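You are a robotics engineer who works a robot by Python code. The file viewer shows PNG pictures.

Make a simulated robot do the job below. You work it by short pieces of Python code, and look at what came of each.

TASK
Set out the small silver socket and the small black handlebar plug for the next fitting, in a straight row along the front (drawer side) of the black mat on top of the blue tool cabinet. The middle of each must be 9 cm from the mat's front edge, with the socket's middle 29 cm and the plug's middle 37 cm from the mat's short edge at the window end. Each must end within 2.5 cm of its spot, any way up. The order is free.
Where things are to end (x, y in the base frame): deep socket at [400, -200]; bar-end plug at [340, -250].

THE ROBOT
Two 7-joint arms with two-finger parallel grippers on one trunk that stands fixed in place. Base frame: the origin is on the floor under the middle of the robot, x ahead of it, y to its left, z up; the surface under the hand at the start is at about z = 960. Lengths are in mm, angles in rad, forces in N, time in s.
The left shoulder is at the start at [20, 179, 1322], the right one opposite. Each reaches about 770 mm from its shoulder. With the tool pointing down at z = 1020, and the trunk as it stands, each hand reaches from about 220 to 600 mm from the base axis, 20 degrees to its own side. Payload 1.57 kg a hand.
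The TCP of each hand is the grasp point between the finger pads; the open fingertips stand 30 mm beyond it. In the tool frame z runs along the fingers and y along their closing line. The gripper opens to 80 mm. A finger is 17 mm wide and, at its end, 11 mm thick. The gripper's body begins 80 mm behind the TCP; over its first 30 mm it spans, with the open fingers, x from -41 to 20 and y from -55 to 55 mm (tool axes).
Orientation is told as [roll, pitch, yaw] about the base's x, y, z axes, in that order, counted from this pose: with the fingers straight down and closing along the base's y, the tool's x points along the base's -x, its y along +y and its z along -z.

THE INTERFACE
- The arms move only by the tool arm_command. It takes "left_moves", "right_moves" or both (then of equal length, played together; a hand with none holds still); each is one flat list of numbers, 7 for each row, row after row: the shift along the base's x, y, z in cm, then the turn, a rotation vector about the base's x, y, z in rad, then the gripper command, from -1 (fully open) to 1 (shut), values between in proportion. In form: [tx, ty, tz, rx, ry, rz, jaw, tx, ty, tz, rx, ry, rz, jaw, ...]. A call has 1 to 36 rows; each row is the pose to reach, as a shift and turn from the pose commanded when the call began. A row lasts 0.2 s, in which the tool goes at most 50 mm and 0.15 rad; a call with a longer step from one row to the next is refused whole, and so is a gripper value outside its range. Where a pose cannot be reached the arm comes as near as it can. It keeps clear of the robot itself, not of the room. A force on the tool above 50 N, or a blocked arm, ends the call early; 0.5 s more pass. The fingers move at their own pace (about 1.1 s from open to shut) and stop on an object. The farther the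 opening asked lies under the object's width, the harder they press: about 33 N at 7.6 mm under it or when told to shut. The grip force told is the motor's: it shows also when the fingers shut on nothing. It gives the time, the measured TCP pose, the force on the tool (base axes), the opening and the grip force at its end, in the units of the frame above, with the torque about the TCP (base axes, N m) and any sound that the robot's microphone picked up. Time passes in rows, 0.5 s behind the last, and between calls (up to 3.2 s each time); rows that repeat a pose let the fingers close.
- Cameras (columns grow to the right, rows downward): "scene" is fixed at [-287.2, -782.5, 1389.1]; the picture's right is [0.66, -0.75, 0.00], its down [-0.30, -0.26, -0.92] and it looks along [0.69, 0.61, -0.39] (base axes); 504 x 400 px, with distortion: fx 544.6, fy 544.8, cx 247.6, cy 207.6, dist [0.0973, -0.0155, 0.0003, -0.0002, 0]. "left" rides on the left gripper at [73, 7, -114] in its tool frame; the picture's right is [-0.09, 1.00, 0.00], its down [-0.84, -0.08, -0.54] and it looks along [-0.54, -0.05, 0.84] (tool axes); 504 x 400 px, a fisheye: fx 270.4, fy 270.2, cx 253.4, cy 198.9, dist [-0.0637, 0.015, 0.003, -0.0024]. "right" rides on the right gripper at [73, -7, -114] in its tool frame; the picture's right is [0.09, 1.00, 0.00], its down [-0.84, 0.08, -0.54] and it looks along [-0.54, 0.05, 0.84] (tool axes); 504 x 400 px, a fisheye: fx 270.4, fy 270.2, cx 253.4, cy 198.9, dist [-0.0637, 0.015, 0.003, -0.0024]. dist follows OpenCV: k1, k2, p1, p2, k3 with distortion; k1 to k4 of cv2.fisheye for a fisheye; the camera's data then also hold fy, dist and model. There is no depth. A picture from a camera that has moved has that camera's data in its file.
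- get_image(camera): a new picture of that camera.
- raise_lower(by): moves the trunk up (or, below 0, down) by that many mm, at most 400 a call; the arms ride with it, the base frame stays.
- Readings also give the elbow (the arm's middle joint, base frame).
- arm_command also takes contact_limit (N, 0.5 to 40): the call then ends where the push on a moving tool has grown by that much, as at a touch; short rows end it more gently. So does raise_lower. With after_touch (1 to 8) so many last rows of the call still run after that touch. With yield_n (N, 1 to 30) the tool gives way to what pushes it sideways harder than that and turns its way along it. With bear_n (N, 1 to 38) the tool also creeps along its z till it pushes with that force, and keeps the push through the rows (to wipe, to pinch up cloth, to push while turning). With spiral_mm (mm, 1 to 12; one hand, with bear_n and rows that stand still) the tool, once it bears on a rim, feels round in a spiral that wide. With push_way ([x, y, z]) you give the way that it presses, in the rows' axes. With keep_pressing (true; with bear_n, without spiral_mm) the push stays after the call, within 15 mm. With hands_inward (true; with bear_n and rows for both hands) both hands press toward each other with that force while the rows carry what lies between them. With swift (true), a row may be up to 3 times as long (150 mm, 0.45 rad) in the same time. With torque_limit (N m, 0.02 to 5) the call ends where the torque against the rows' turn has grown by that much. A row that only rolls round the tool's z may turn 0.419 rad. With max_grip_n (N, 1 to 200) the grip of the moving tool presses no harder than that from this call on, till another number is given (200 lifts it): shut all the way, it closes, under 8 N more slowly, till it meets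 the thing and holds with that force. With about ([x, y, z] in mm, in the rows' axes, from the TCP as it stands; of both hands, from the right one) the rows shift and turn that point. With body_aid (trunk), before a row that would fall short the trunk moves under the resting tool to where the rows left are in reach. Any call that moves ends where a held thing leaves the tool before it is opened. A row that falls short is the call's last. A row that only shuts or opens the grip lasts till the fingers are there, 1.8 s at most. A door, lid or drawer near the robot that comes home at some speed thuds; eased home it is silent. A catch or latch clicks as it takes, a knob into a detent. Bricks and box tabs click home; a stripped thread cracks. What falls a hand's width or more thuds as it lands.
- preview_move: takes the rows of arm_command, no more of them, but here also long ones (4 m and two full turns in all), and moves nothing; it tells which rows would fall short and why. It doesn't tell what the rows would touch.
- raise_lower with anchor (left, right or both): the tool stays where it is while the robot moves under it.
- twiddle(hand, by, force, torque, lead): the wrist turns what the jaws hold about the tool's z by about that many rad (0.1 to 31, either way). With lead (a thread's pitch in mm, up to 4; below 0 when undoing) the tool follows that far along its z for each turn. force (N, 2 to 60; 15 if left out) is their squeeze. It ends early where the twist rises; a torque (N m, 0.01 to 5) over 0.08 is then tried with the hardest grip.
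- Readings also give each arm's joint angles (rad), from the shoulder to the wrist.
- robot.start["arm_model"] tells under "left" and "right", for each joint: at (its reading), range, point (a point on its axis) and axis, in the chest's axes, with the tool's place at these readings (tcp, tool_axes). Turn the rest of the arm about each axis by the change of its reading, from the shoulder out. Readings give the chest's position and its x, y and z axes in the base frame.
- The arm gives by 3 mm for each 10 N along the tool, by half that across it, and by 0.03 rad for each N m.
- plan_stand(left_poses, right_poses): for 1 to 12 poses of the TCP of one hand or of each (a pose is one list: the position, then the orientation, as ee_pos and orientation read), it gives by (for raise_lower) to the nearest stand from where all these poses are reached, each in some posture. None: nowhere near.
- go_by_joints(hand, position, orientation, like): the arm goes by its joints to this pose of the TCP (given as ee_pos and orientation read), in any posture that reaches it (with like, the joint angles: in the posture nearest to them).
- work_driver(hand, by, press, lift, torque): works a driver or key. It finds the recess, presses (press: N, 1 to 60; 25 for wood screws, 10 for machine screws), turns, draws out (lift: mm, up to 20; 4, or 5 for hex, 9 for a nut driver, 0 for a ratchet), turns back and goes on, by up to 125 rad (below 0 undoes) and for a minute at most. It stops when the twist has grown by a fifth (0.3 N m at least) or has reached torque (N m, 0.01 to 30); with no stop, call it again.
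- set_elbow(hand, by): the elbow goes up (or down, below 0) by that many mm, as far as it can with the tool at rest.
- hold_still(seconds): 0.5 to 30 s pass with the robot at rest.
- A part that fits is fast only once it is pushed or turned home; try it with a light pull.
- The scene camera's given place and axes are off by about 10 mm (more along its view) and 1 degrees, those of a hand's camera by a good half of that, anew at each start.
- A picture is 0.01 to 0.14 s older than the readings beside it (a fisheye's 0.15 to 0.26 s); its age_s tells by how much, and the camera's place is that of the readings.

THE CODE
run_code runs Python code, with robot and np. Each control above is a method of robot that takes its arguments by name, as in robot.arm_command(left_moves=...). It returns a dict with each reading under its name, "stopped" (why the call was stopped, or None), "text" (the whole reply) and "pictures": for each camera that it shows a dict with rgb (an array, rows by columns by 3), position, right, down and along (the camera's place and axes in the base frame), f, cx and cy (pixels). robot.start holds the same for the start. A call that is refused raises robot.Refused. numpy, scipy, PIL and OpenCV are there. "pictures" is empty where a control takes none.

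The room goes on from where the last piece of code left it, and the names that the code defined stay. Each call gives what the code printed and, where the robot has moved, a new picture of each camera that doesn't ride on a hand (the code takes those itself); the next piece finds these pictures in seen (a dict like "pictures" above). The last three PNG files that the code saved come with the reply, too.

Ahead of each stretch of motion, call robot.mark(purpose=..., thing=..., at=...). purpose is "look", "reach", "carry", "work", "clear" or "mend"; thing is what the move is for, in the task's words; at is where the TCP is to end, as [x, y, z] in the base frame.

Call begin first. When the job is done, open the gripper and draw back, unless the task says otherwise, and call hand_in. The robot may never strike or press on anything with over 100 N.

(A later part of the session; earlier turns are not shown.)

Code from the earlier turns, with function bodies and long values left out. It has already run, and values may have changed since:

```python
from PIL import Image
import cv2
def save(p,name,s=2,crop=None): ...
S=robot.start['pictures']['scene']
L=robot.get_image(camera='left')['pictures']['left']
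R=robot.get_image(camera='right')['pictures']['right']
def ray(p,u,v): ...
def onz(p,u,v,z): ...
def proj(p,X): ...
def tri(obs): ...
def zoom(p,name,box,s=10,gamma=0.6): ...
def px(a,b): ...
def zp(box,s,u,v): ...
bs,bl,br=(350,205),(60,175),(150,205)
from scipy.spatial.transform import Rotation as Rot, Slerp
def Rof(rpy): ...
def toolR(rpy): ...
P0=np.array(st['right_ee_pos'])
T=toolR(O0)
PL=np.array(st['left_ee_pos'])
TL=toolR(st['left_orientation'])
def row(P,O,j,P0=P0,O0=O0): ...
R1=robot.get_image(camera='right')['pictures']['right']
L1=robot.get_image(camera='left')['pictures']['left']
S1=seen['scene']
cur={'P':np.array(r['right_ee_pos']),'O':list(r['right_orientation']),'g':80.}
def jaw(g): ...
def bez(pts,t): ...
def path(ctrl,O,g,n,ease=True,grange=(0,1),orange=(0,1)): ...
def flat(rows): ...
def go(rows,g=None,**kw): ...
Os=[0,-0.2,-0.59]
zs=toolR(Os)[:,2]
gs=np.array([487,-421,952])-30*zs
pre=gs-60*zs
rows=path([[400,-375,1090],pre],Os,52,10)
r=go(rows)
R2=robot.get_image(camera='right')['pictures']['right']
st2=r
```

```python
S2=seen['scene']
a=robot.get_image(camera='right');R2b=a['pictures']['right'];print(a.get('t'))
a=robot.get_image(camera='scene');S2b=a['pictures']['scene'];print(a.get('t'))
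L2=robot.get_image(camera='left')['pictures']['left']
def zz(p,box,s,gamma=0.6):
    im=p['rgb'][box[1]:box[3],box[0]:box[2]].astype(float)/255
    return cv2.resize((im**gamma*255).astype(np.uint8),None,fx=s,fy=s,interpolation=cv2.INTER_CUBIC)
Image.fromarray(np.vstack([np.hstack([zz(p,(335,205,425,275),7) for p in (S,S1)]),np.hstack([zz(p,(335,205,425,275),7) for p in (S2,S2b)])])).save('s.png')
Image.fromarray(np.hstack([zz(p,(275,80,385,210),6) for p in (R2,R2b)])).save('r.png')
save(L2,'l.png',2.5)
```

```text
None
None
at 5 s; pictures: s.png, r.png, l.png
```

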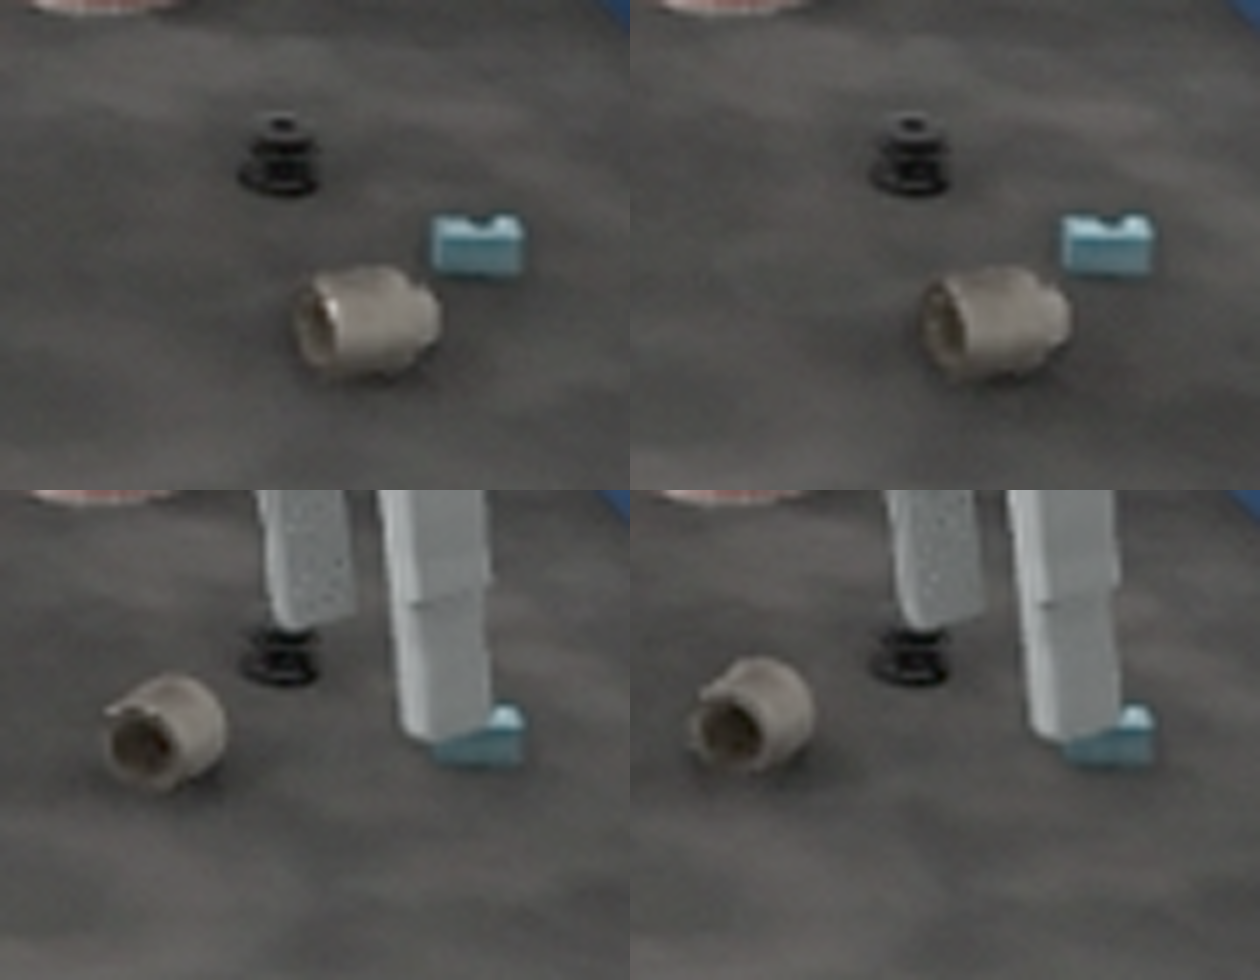

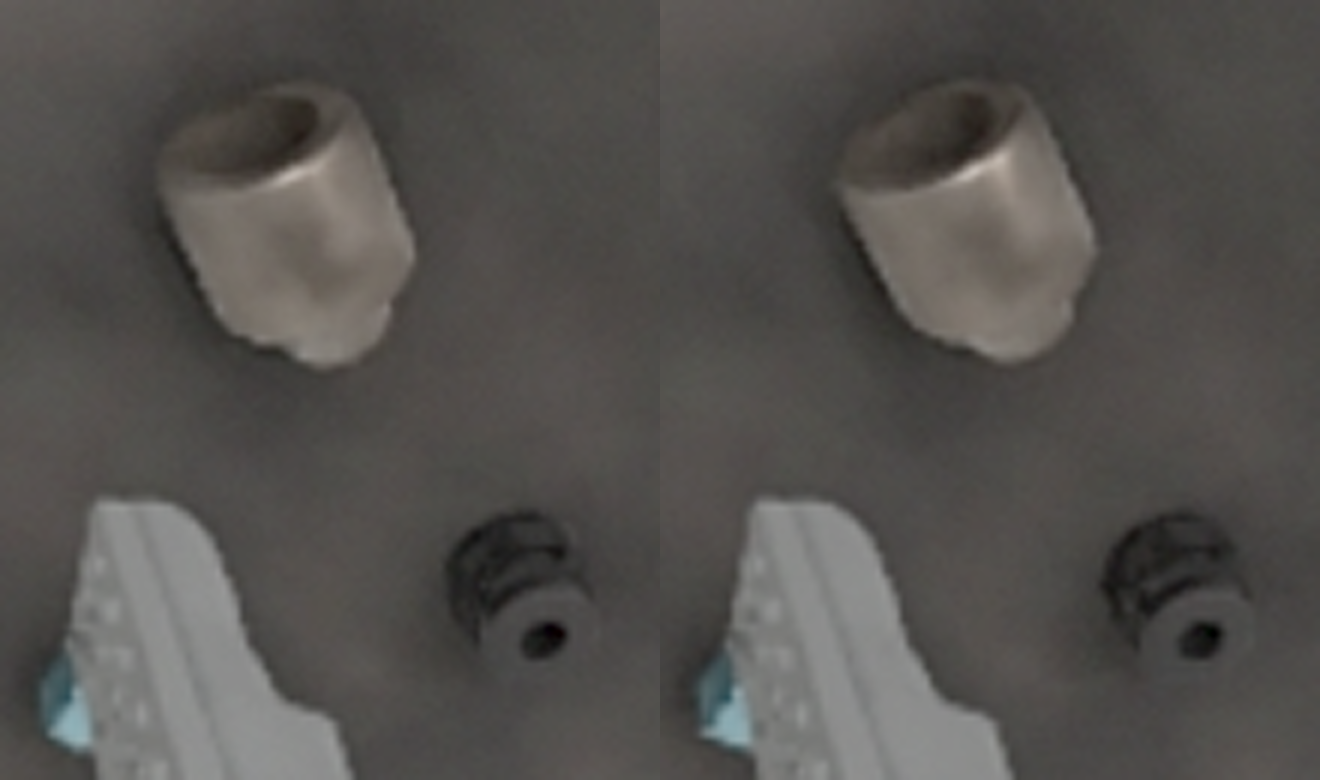

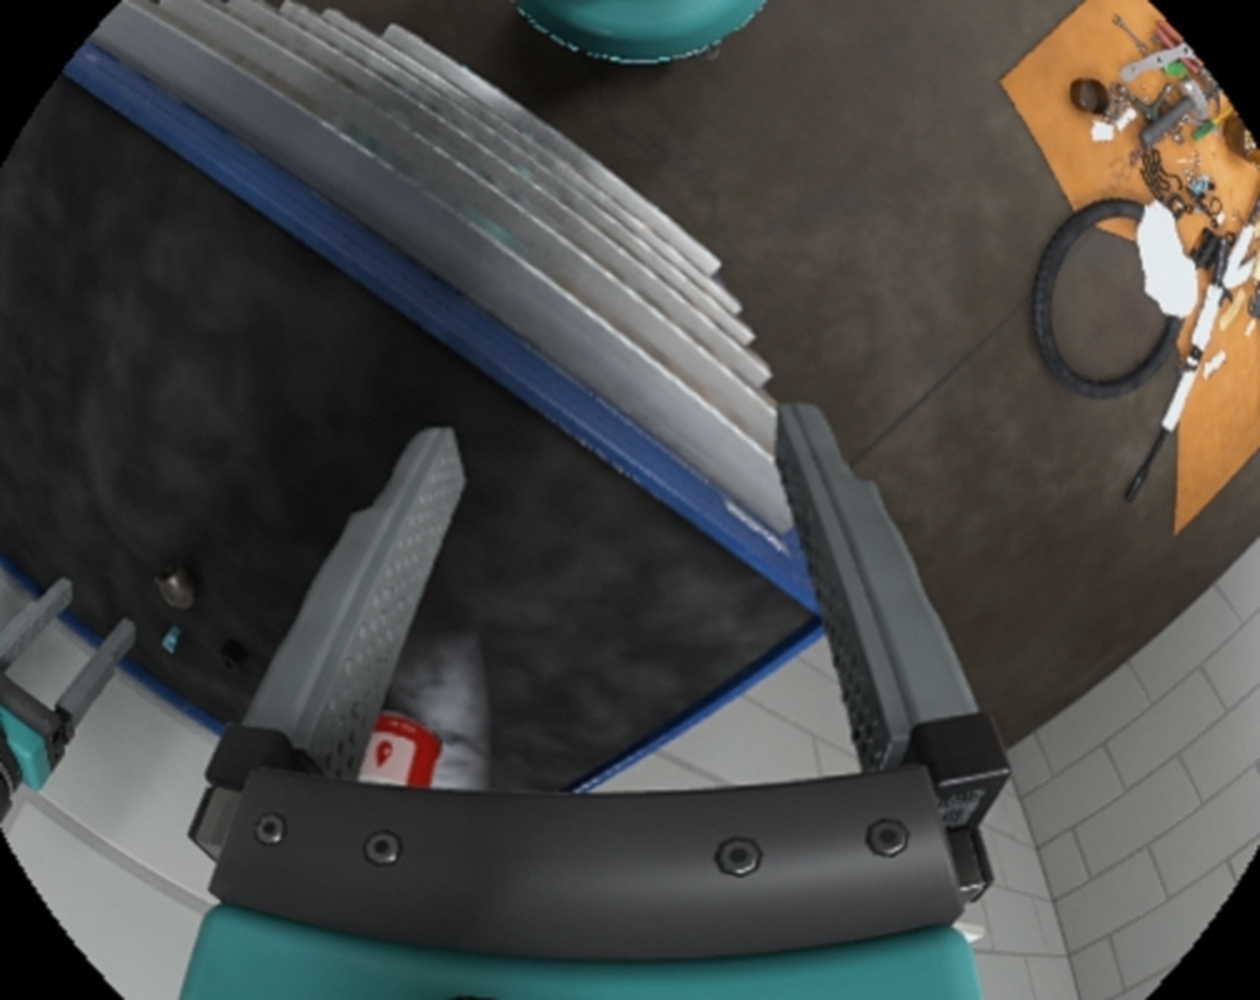

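```python
ims=[];imr=[]
for i in range(3):
    a=robot.get_image(camera='right');R3=a['pictures']['right']
    b=robot.get_image(camera='scene');S3=b['pictures']['scene']
    ims.append(zz(S3,(335,215,385,260),7));imr.append(zz(R3,(290,80,360,150),5))
print(a['text'],b['text'])
Image.fromarray(np.vstack([np.hstack([zz(S2b,(335,215,385,260),7)]+ims),np.hstack([zz(R2b,(290,80,360,150),5)]+imr)])).save('s.png')
zoom(R3,'r.png',(285,80,385,200),9)
```

```text
taken taken
at 5 s; pictures: s.png, r.png
```

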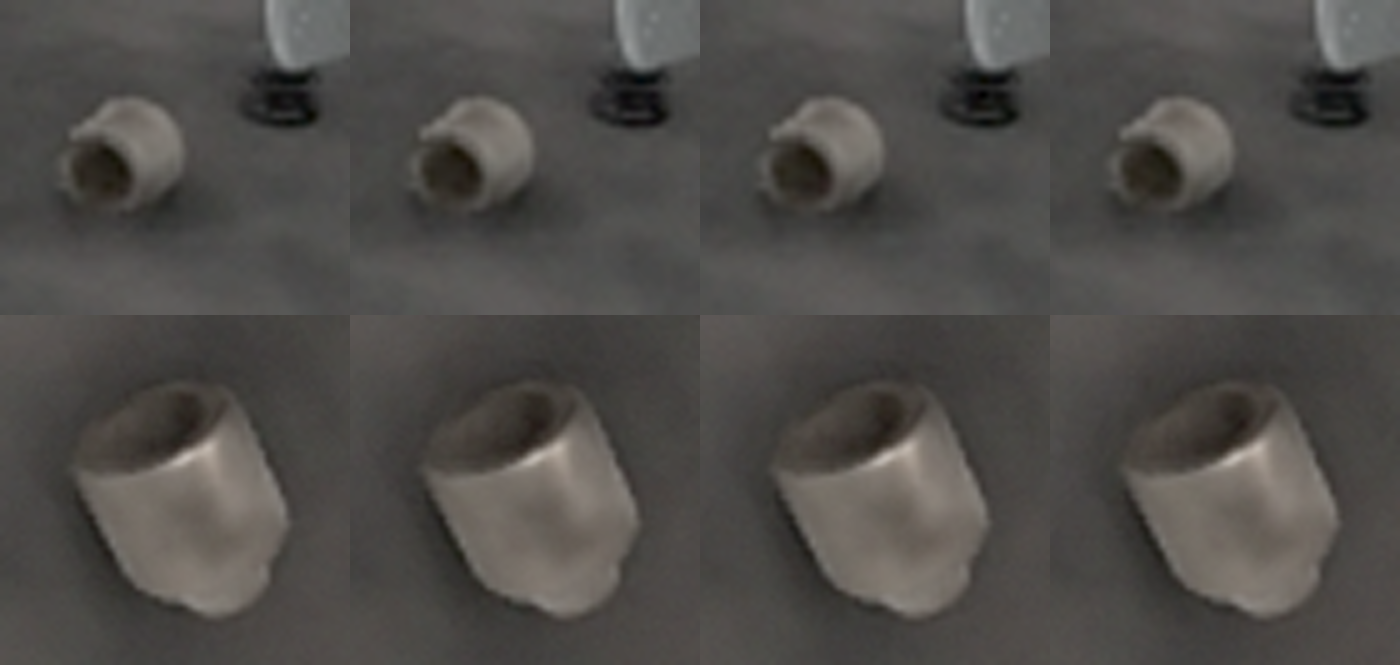

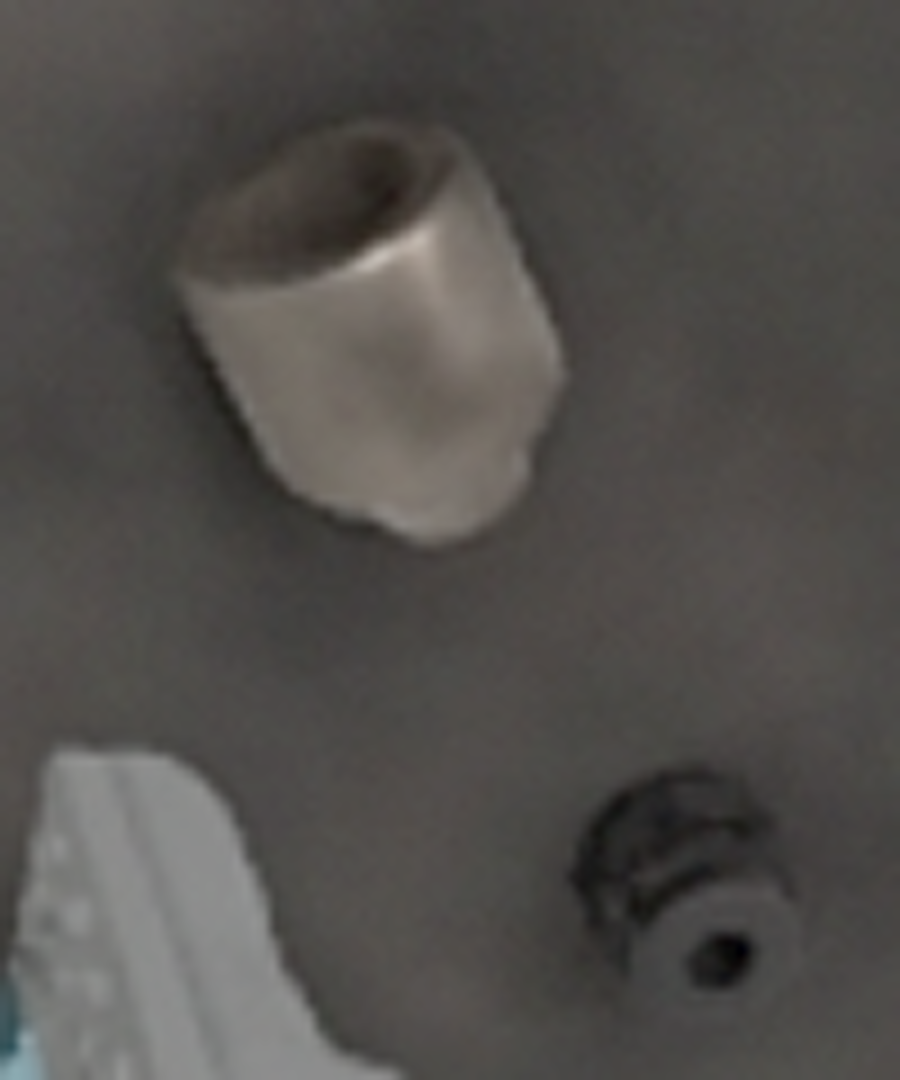

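```python
from PIL import ImageDraw
def sheet(items,name,h=12,s=12,cols=4):
    tiles=[]
    for lab,p,u,v in items:
        u0,v0=int(round(u))-h,int(round(v))-h
        big=cv2.copyMakeBorder(p['rgb'],30,30,30,30,cv2.BORDER_CONSTANT)
        t=Image.fromarray(zz({'rgb':big},(u0+30,v0+30,u0+30+2*h+1,v0+30+2*h+1),s,0.6))
        d=ImageDraw.Draw(t);x=(u-u0+0.5)*s;y=(v-v0+0.5)*s
        d.ellipse([x-3,y-3,x+3,y+3],outline=(255,255,0));d.text((3,3),f'{lab} {u:.1f},{v:.1f}',fill=(255,0,255))
        tiles.append(np.array(t))
    while len(tiles)%cols: tiles.append(tiles[0]*0)
    Image.fromarray(np.vstack([np.hstack(tiles[i:i+cols]) for i in range(0,len(tiles),cols)])).save(name)
pics=dict(S=S,L=L,R=R,L1=L1,R1=R1,R3=R3,S1=S1,S3=S3,L2=L2)
obs=[('plug','S',*zp(bs,12,305,212)),('plug','L',*zp(bl,12,648,612)),('plug','R',*zp(br,12,733,714)),('plug','R3',*zp((285,80),9,720,958)),('plug','R1',*px(511,789)),('plug','L1',*px(227,664)),
('A','S',*px(504,450)),('A','R',*px(1024,643)),('A','R1',*px(1077,743)),
('B','S',*px(997,434)),('B','L',*px(477,766)),('B','R3',*px(1101,694)),
('C','R',*px(80,420)),('C','R3',*px(21,488)),('D','S',*px(488,953)),('D','L',*px(108,12))]
sheet([(a+b,pics[b],u,v) for a,b,u,v in obs],'s.png')
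zoom(R3,'r.png',(160,140,330,220),7,0.8)
```

```text
at 5 s; pictures: s.png, r.png
```

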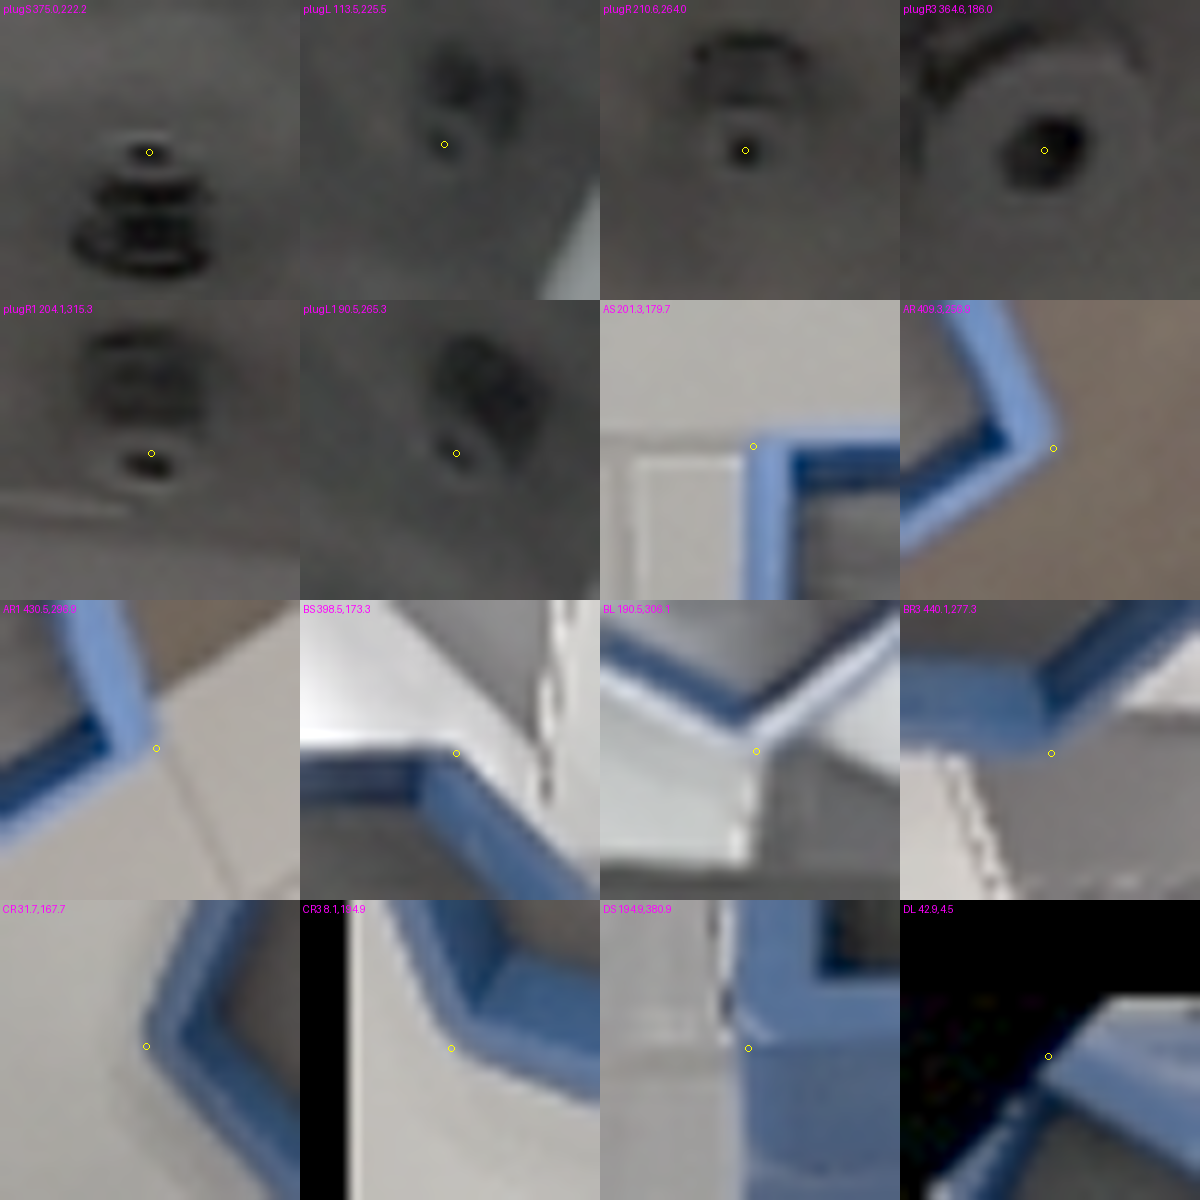

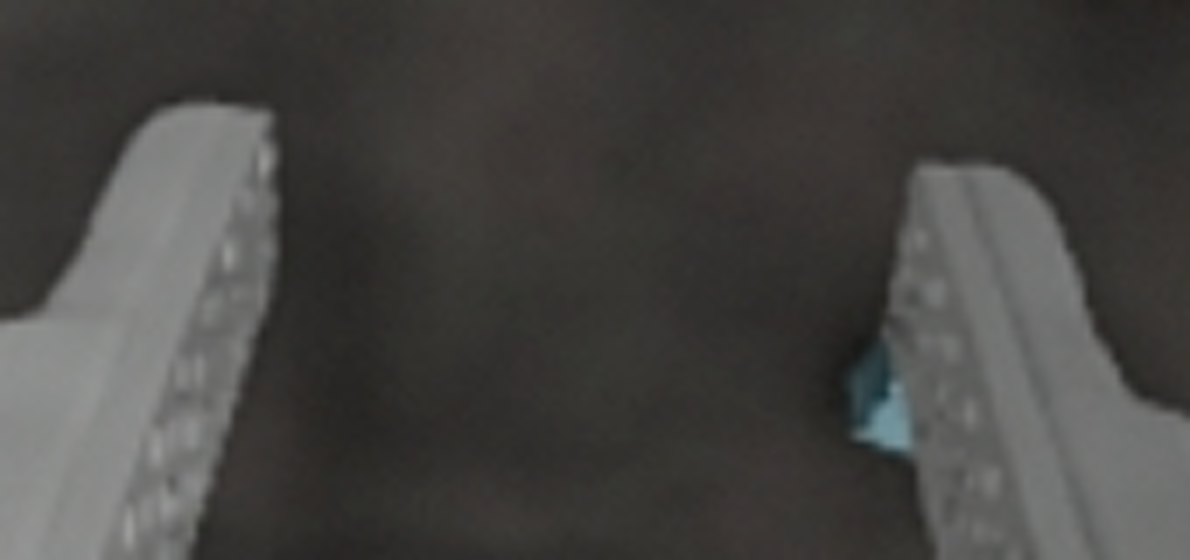

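```python
from scipy.optimize import least_squares
obs=[('plug','S',375.0,222.2),('plug','L',113.5,225.8),('plug','R',210.6,264.0),('plug','R3',364.6,186.2),('plug','R1',203.8,316.3),('plug','L1',90.3,265.4),
('A','S',200.8,178.6),('A','R',410.0,256.7),('A','R1',430.8,296.6),('B','S',398.2,172.8),('B','L',189.8,306.4),('B','R3',439.2,277.8),
('C','R',31.3,167.2),('C','R3',7.8,194.6),('D','S',194.2,380.5),('D','L',41.4,6.1),
('o1','L',*px(974,78)),('o1','R',*px(1064,206)),('o1','L1',*px(1001,81)),('o1','R1',*px(1094,216)),
('o2','S',*px(312,617)),('o2','L',*px(1157,514)),('o2','R',*px(1126,604)),('o2','L1',*px(1176,537)),('o2','R1',*px(1141,628)),
('teal','S',*zp(bs,12,650,385)),('teal','R',*zp(br,12,350,600)),('teal','L',*zp(bl,12,385,548))]
P2=np.array(st2['right_ee_pos']);T2=toolR(st2['right_orientation'])
fixed=[('R',P0+T@[8.5,-40,30],zp((130,130),5,230,122),1.5),('R',P0+T@[-8.5,-40,30],zp((130,130),5,235,245),2),('R',P0+T@[8.5,40,30],zp((130,130),5,920,178),1.5),('R',P0+T@[-8.5,40,30],zp((130,130),5,892,290),2),
('R3',P2+T2@[8.5,-26,30],zp((160,140),7,273,113),1.5),('R3',P2+T2@[8.5,26,30],zp((160,140),7,915,163),1.5),
('S',P0+T@[8.5,40,30],zp((120,20),6,620,735),1.5),('S',P0+T@[-8.5,40,30],zp((120,20),6,667,722),1.5),('S',PL+TL@[8.5,40,30],zp((120,20),6,115,380),1.5),('S',PL+TL@[-8.5,40,30],zp((120,20),6,158,375),1.5),
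('L',PL+TL@[8.5,-40,30],px(455,430),1.5),('L',PL+TL@[-8.5,-40,30],px(466,482),2),('L',PL+TL@[8.5,40,30],px(779,405),1.5),('L',PL+TL@[-8.5,40,30],px(775,455),2)]
def corr(p,e):
    M=np.stack([p['right'],p['down'],p['along']],1);U,_,V=np.linalg.svd(M);M=U@V
    q=dict(p);q['position']=np.array(p['position'])+M@e[:3];M2=M@Rot.from_rotvec(e[3:]).as_matrix()
    q['right'],q['down'],q['along']=M2.T;return q
def solve(obs,fixed):
    names=sorted({o[0] for o in obs})
    X0=[tri([(pics[b],u,v) for a,b,u,v in obs if a==n])[0] for n in names]
    def unpack(x): return {c:x[6*i:6*i+6] for i,c in enumerate('SLR')},{n:x[18+3*i:21+3*i] for i,n in enumerate(names)}
    def res(x):
        E,X=unpack(x);cp={k:corr(p,E[k[0]]) for k,p in pics.items()};o=[]
        for a,b,u,v in obs: o+=list((proj(cp[b],X[a])[0]-[u,v])/(0.6 if a=='plug' else 1.0))
        for b,Y,q,sg in fixed: o+=list((proj(cp[b],Y)[0]-q)/sg)
        o+=list(E['S']/[8,8,14,.015,.015,.015])
        for c in 'LR': o+=list(E[c]/[4,4,5,.009,.009,.009])
        zm=np.mean([X[k][2] for k in 'ABCD']);o+=[(X[k][2]-zm)/0.7 for k in 'ABCD']
        o+=[(X['o1'][2]-2)/4,(X['o2'][2]-2)/4]
        o+=list((X['A']-X['B']+X['C']-X['D'])[:2]/1.5)
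        return np.array(o)
    s=least_squares(res,np.r_[np.zeros(18),np.ravel(X0)],loss='soft_l1',x_scale='jac')
    E,X=unpack(s.x);C=np.linalg.inv(s.jac.T@s.jac);sd=np.sqrt(np.diag(C))
    print('cost',s.cost);print(res(s.x).round(1))
    for c in E: print(c,E[c][:3].round(1),np.degrees(E[c][3:]).round(2))
    for i,n in enumerate(names): print(n,X[n].round(1),sd[18+3*i:21+3*i].round(1))
    return E,X
E,X=solve(obs,fixed)
cp={k:corr(p,E[k[0]]) for k,p in pics.items()}
print(np.linalg.norm(X['A']-X['D']),np.linalg.norm(X['A']-X['B']))
```

```text
cost 17.702021131359196
[-0.2  0.1 -0.3  0.3  0.1  0.7  0.1 -0.1 -0.4 -0.6  0.1  0.1  0.5  0.4
 -0.2  0.3  0.6 -0.6  0.4  0.3  0.5 -0.   0.2  0.1 -0.1 -0.  -0.  -0.1
  0.5 -0.4 -0.1 -2.9 -0.3  1.2  0.3 -0.1 -0.1  0.2  0.3 -1.1  0.2 -0.1
  0.1 -0.3 -0.5  1.6  0.2 -0.6  0.2 -0.3 -0.4  0.3 -0.2  0.1 -0.   0.4
  0.7  0.5  0.5  0.8 -0.5  0.3 -0.3  1.3  0.3 -0.9 -0.3 -0.8 -0.1  0.3
  0.2  0.  -1.  -0.5 -0.7 -0.8  0.  -0.9  0.6  0.3 -0.6 -0.6  0.2  1.6
  0.3 -1.1  1.   0.3  0.   0.6  1.3 -1.1 -1.3 -0.8 -1.3 -1.8  0.6 -0.
  0.8  0.2  1.2  0.2  0.1  0.1 -0.  -0.2 -0.  -0.   0.1  0. ]
S [ 2.1 -8.5 14.1] [0.26 0.04 0.53]
L [ 5.1 -4.5 -6.4] [-0.43 -0.65 -0.91]
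R [ 2.5 -0.2  4.1] [0.09 0.62 0.12]
A [535.   77.8 969.1] [4.2 4.2 2.2]
B [ 855.  -245.5  969.1] [4.9 2.4 2.2]
C [ 380.5 -720.5  969. ] [1.7 3.3 2.2]
D [  60.4 -397.3  968.9] [2.6 2.5 2.2]
o1 [156.4 684.9   2. ] [6.8 6.9 4. ]
o2 [1331.7 1559.6    2. ] [13.3 15.6  4. ]
plug [ 560.5 -348.   977. ] [2.2 1.  2.2]
teal [ 548.4 -409.8  971.4] [3.2 1.8 3.2]
671.5388788826574 454.80713386276244
at 5 s; pictures: none, as the robot has not moved
```

```python
print('open centre',tri([(cp['R3'],*zp((285,80),9,321,207)),(cp['S3'],*zp((335,215),7,101,173))]))
print('mat corner B',tri([(cp['S'],398.5+(418-456)/12,173.3+(800-753)/12),(cp['R3'],440.1+(1035-1051)/12,277.3+(668-753)/12)]))
print('mat corner A',tri([(cp['S'],201.3+(800-753)/12,179.7+(487-446)/12),(cp['R'],409.3+(985-1053)/12,256.9+(425-448)/12)]))
print('mat corner C',tri([(cp['R'],31.7+(220-146)/12,167.7+(1015-1046)/12),(cp['R3'],8.1+(520-451)/12,194.9+(945-1048)/12)]))
zm=958
for z in (968,971,974):
    q=[onz(cp['R3'],*zp((285,80),9,*a),z) for a in ((180,275),(462,140),(275,465),(563,372),(450,500))]
    a=(q[0]+q[1])/2;b=(q[2]+q[3])/2;d=b-a
    print(z,a.round(1),b.round(1),q[4].round(1),'dia',np.linalg.norm(q[0]-q[1]).round(1),np.linalg.norm(q[2]-q[3]).round(1),'len',np.linalg.norm(d).round(1),'yaw',np.arctan2(d[1],d[0]).round(2))
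def circ(c,ax,r,n=40):
    ax=np.array(ax,float);u=np.cross(ax,[0.3,0.1,1]);u/=np.linalg.norm(u);v=np.cross(ax,u);t=np.linspace(0,2*np.pi,n)
    return np.array(c)+r*(np.outer(np.cos(t),u)+np.outer(np.sin(t),v))
def overlay(p,box,s,curves):
    t=Image.fromarray(zz(p,box,s));d=ImageDraw.Draw(t)
    for c in curves:
        q=(proj(p,c)-box[:2]+0.5)*s; d.line([tuple(a) for a in q],fill=(255,255,0))
    return np.array(t)
q=[onz(cp['R3'],*zp((285,80),9,*a),971) for a in ((180,275),(462,140),(275,465),(563,372))]
a=(q[0]+q[1])/2;b=(q[2]+q[3])/2;ax=(b-a)/np.linalg.norm(b-a)
pl=X['plug']
cv=[circ(a,ax,13),circ(b,ax,13),circ(a+32*ax,ax,8),circ(pl,[0,0,1],8),circ([pl[0],pl[1],958],[0,0,1],11)]
Image.fromarray(np.hstack([overlay(cp['R3'],(285,80,385,200),6,cv),overlay(cp['S3'],(335,205,395,265),12,cv)])).save('s.png')
Image.fromarray(np.hstack([overlay(cp['L2'],(50,215,110,275),11,cv),overlay(cp['S'],(345,205,405,265),11,cv[3:])])).save('l.png')
u=(X['D']-X['A']);u[2]=0;u/=np.linalg.norm(u);w=(X['B']-X['A']);w[2]=0;w/=np.linalg.norm(w)
for inset in (6,10):
    c=X['A']+inset*(u+w);print(inset,(c+290*u+90*w).round(),(c+370*u+90*w).round())
```

```text
open centre (array([ 470.2, -354.5,  979.6]), [4.9, 4.9])
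mat corner B (array([ 839.1, -245.9,  962.2]), [1.3, 1.3])
mat corner A (array([532.5,  61.4, 963.8]), [1.0, 1.0])
mat corner C (array([ 381.3, -708.4,  958.6]), [0.2, 0.2])
968 [ 479.4 -357.8  968. ] [ 500.2 -357.1  968. ] [ 508.6 -357.3  968. ] dia 24.5 25.0 len 20.8 yaw 0.03
971 [ 477.9 -357.9  971. ] [ 498.3 -357.2  971. ] [ 506.6 -357.4  971. ] dia 24.1 24.6 len 20.4 yaw 0.03
974 [ 476.4 -358.   974. ] [ 496.5 -357.3  974. ] [ 504.6 -357.5  974. ] dia 23.6 24.1 len 20.0 yaw 0.03
6 [ 393. -200.  969.] [ 337. -256.  969.]
10 [ 393. -206.  969.] [ 337. -262.  969.]
at 5 s; pictures: s.png, l.png
```

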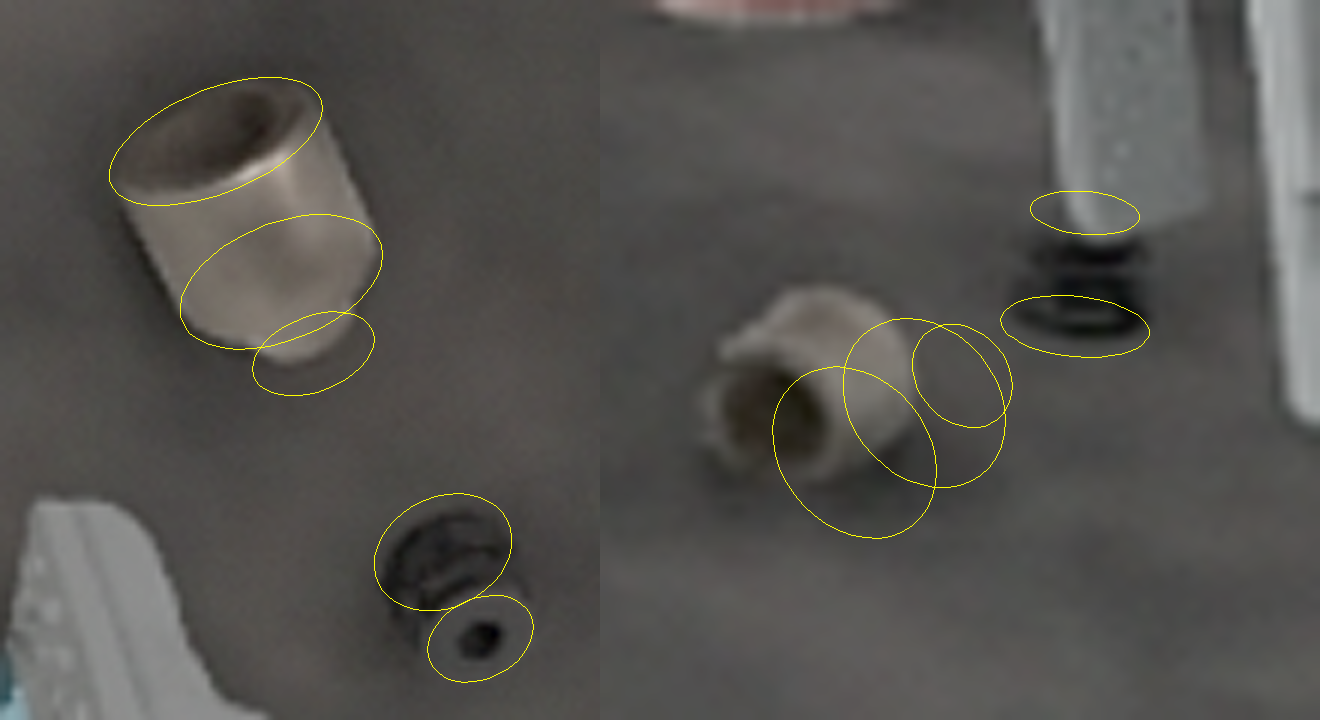

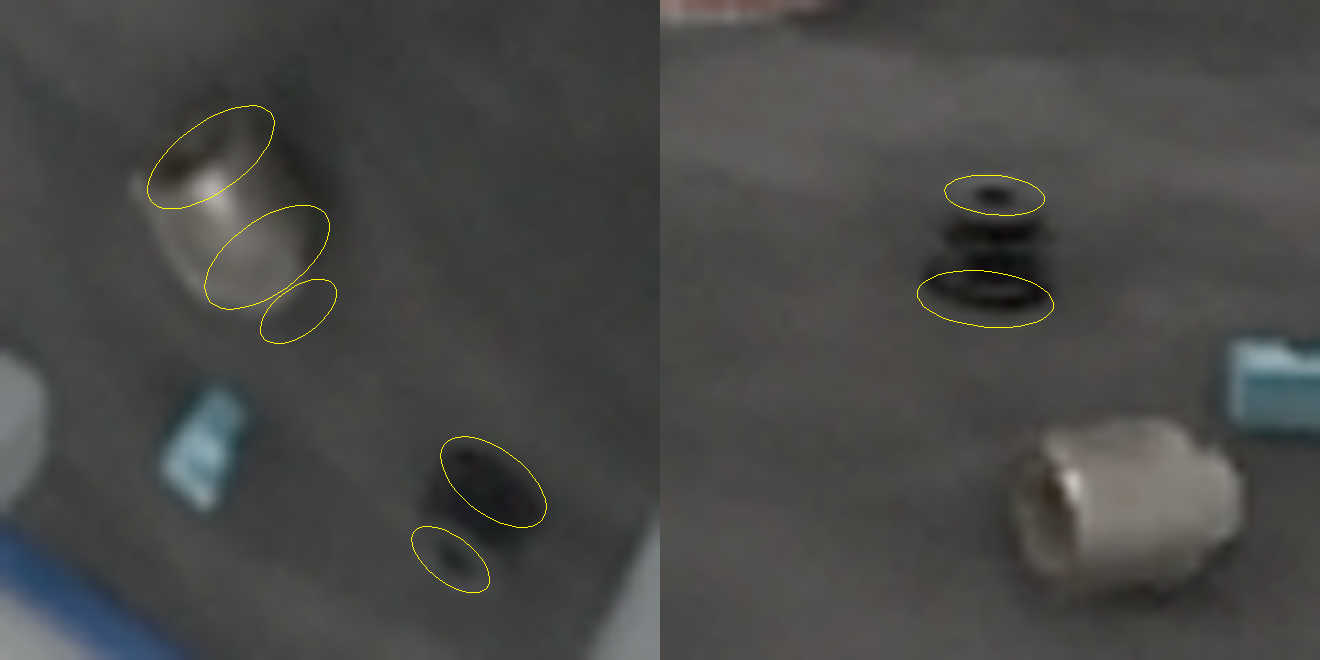

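```python
print([pics[k]['age_s'] for k in ('R3','S3','L2')])
r=robot.hold_still(seconds=1.0);print(r['t'],r['text'].split('\n')[-1])
R4=robot.get_image(camera='right')['pictures']['right'];S4=robot.get_image(camera='scene')['pictures']['scene'];L4=robot.get_image(camera='left')['pictures']['left']
save(R4,'r.png',2.5)
Image.fromarray(np.hstack([overlay(corr(R4,E['R']),(285,60,405,200),5,cv),overlay(corr(S4,E['S']),(315,200,385,270),10,cv)])).save('s.png')
```

```text
[0.178, 0.103, 0.21]
5.6 chest axes: [[1.0, 0.0, 0.0], [0.0, 1.0, 0.0], [0.0, 0.0, 1.0]]
at 6 s; pictures: scene, r.png, s.png
```

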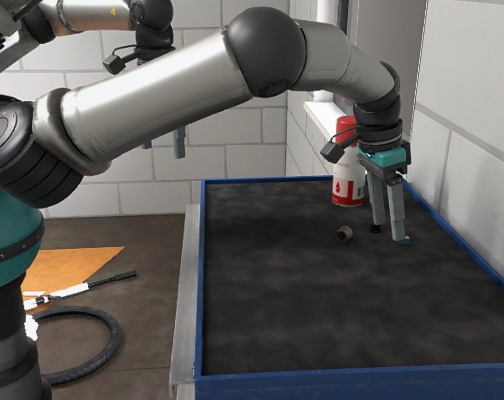

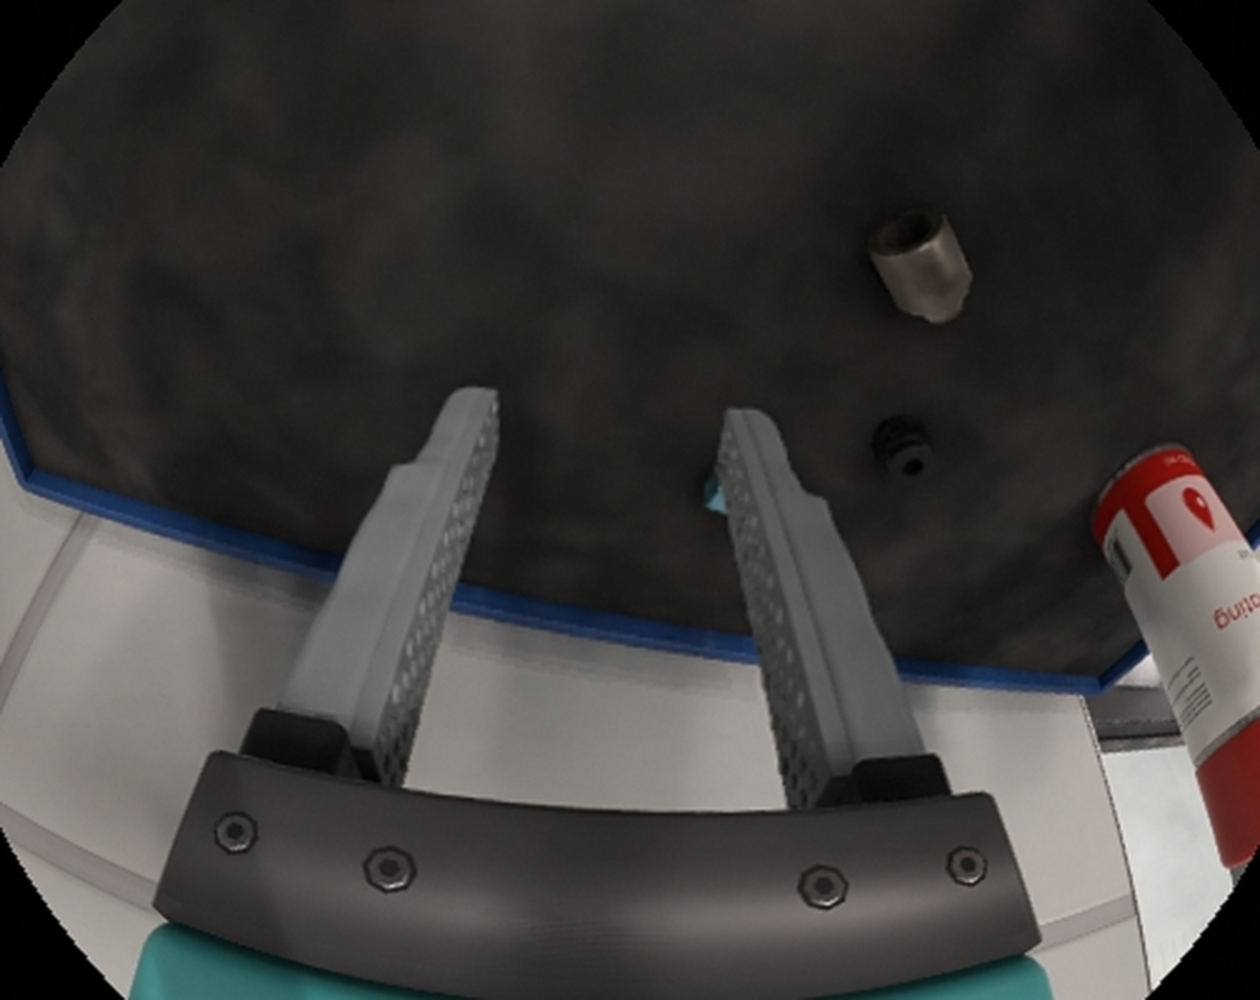

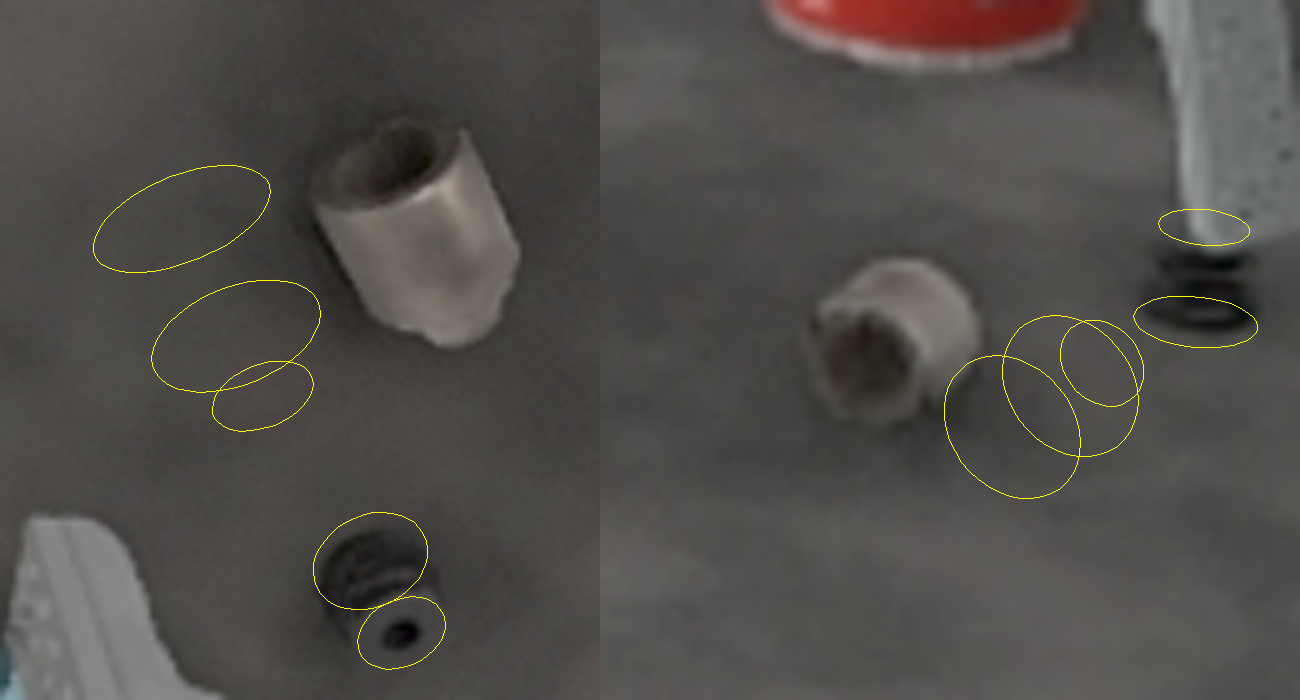

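```python
R5=corr(robot.get_image(camera='right')['pictures']['right'],E['R']);S5=corr(robot.get_image(camera='scene')['pictures']['scene'],E['S']);L5=corr(robot.get_image(camera='left')['pictures']['left'],E['L'])
R4c=corr(R4,E['R']);S4c=corr(S4,E['S'])
q=[onz(R4c,*zp((285,60),5,*a),972) for a in ((312,200),(465,130),(368,312),(520,255))]
a=(q[0]+q[1])/2;b=(q[2]+q[3])/2;ax=(b-a)/np.linalg.norm(b-a)
print(a,b,np.arctan2(ax[1],ax[0]),np.linalg.norm(q[0]-q[1]),R4['age_s'],S4['age_s'],R5['age_s'],S5['age_s'])
cv=[circ(a,ax,12),circ(b,ax,12),circ(a+28*ax,ax,8)]
Image.fromarray(np.vstack([np.hstack([overlay(R4c,(335,70,405,140),6,cv),overlay(S4c,(327,217,362,252),12,cv),overlay(corr(L4,E['L']),(60,215,95,250),12,cv)]),np.hstack([overlay(R5,(335,70,405,140),6,cv),overlay(S5,(327,217,362,252),12,cv),overlay(L5,(60,215,95,250),12,cv)])])).save('s.png')
```

```text
[ 481.3149632  -327.65674105  972.        ] [ 502.33387394 -324.85670984  972.        ] 0.1324351247262377 24.715568442293364 0.174 0.099 0.174 0.099
at 6 s; pictures: s.png
```

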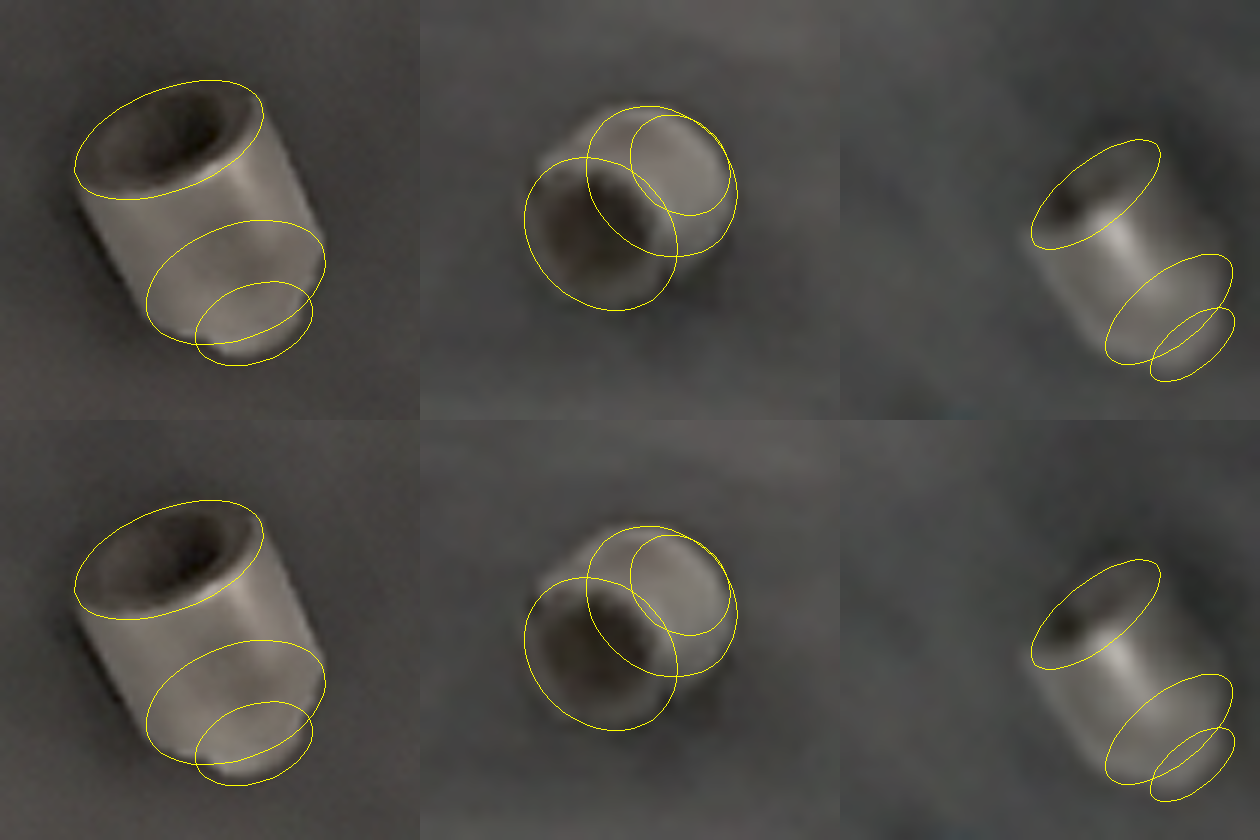

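```python
Os=[0,-0.15,0.13];zs=toolR(Os)[:,2]
sc=(a+b)/2+1.5*ax
tip=sc+zs*(sc[2]-965)/-zs[2]
gs=tip-30*zs; pre=gs-40*zs
print(gs,pre)
robot.mark(purpose='reach',thing='small silver socket',at=[float(v) for v in gs.round()])
rows=path([[478,-345,1048],pre],Os,52,8)
pv=robot.preview_move(right_moves=flat(rows+[list((gs-cur['P'])/10)+rows[-1][3:]]))['text'];print(pv)
if 'every row' in pv:
    r=go(rows);st6=r
    R6=corr(robot.get_image(camera='right')['pictures']['right'],E['R']);S6=corr(robot.get_image(camera='scene')['pictures']['scene'],E['S'])
    Image.fromarray(overlay(R6,(150,100,350,260),6,cv)).save('r.png')
```

```text
[ 489.91498822 -326.50267548  994.66313234] [ 483.98790191 -327.27756685 1034.21397546]
every row is in reach
{'stopped': None, 't': 7.6, 'right_ee_pos': [485.4, -327.3, 1031.7], 'right_orientation': [-0.001, -0.152, 0.129], 'right_contact_force': [1.4, -0.1, -0.2], 'right_ft_torque': [0.0, -0.02, 0.03], 'right_finger_gap': 52.1, 'right_grip_force': 0.0, 'right_joint angles': [-0.904, 2.313, 0.609, 1.428, -1.084, 1.096, -2.96], 'right_elbow': [200.2, -381.5, 1313.4], "right joints allow a turn about the tool's z of": [6.109, 0.0]}
at 8 s; pictures: scene, r.png
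```

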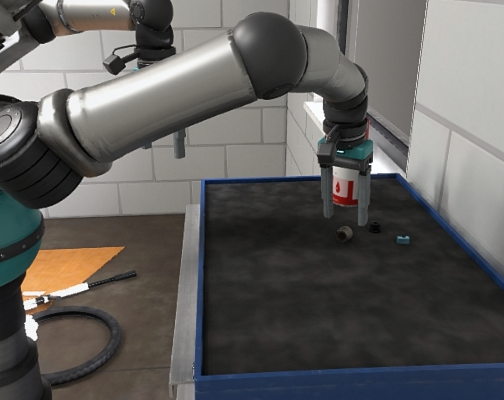

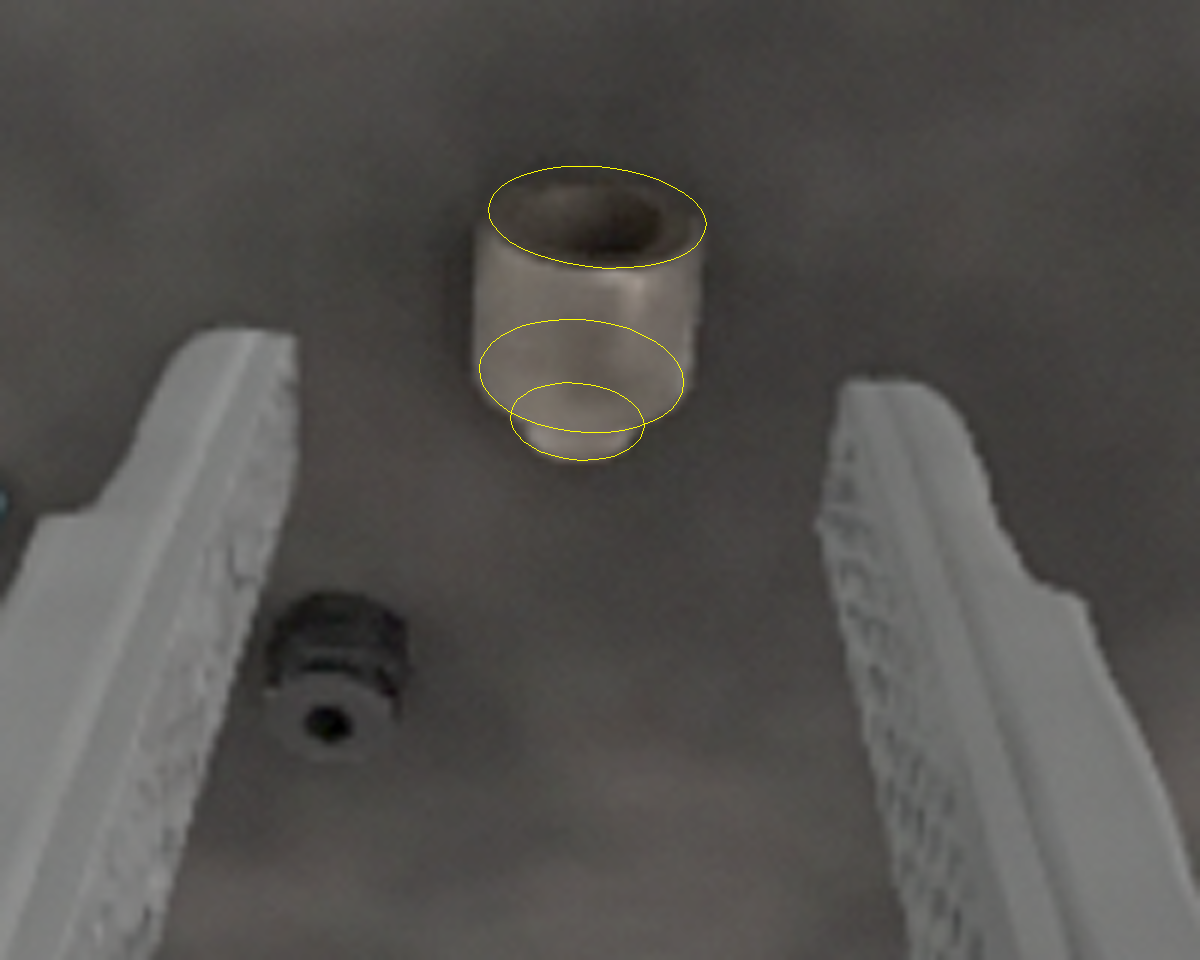

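```python
Os=[0,-0.15,0.11]
rows=path([gs+[0,-0.5,0]],Os,46,5)
rows.append(rows[-1][:6]+[1.0])
print(robot.preview_move(right_moves=flat(rows))['text'])
r=go(rows,max_grip_n=20);st7=r
R7=corr(robot.get_image(camera='right')['pictures']['right'],E['R'])
Image.fromarray(overlay(R7,(150,100,350,260),6,cv)).save('r.png')
```

```text
every row is in reach
{'stopped': None, 't': 10.3, 'right_ee_pos': [487.9, -328.4, 995.2], 'right_orientation': [-0.003, -0.148, 0.116], 'right_contact_force': [0.4, -0.4, 0.1], 'right_ft_torque': [-0.01, -0.01, -0.01], 'right_finger_gap': 24.1, 'right_grip_force': 19.6, 'right_joint angles': [-0.986, 2.325, 0.595, 1.419, -1.101, 1.012, -2.941], 'right_elbow': [211.1, -382.7, 1300.9], "right joints allow a turn about the tool's z of": [6.109, 0.0]}
at 10 s; pictures: scene, r.png
```

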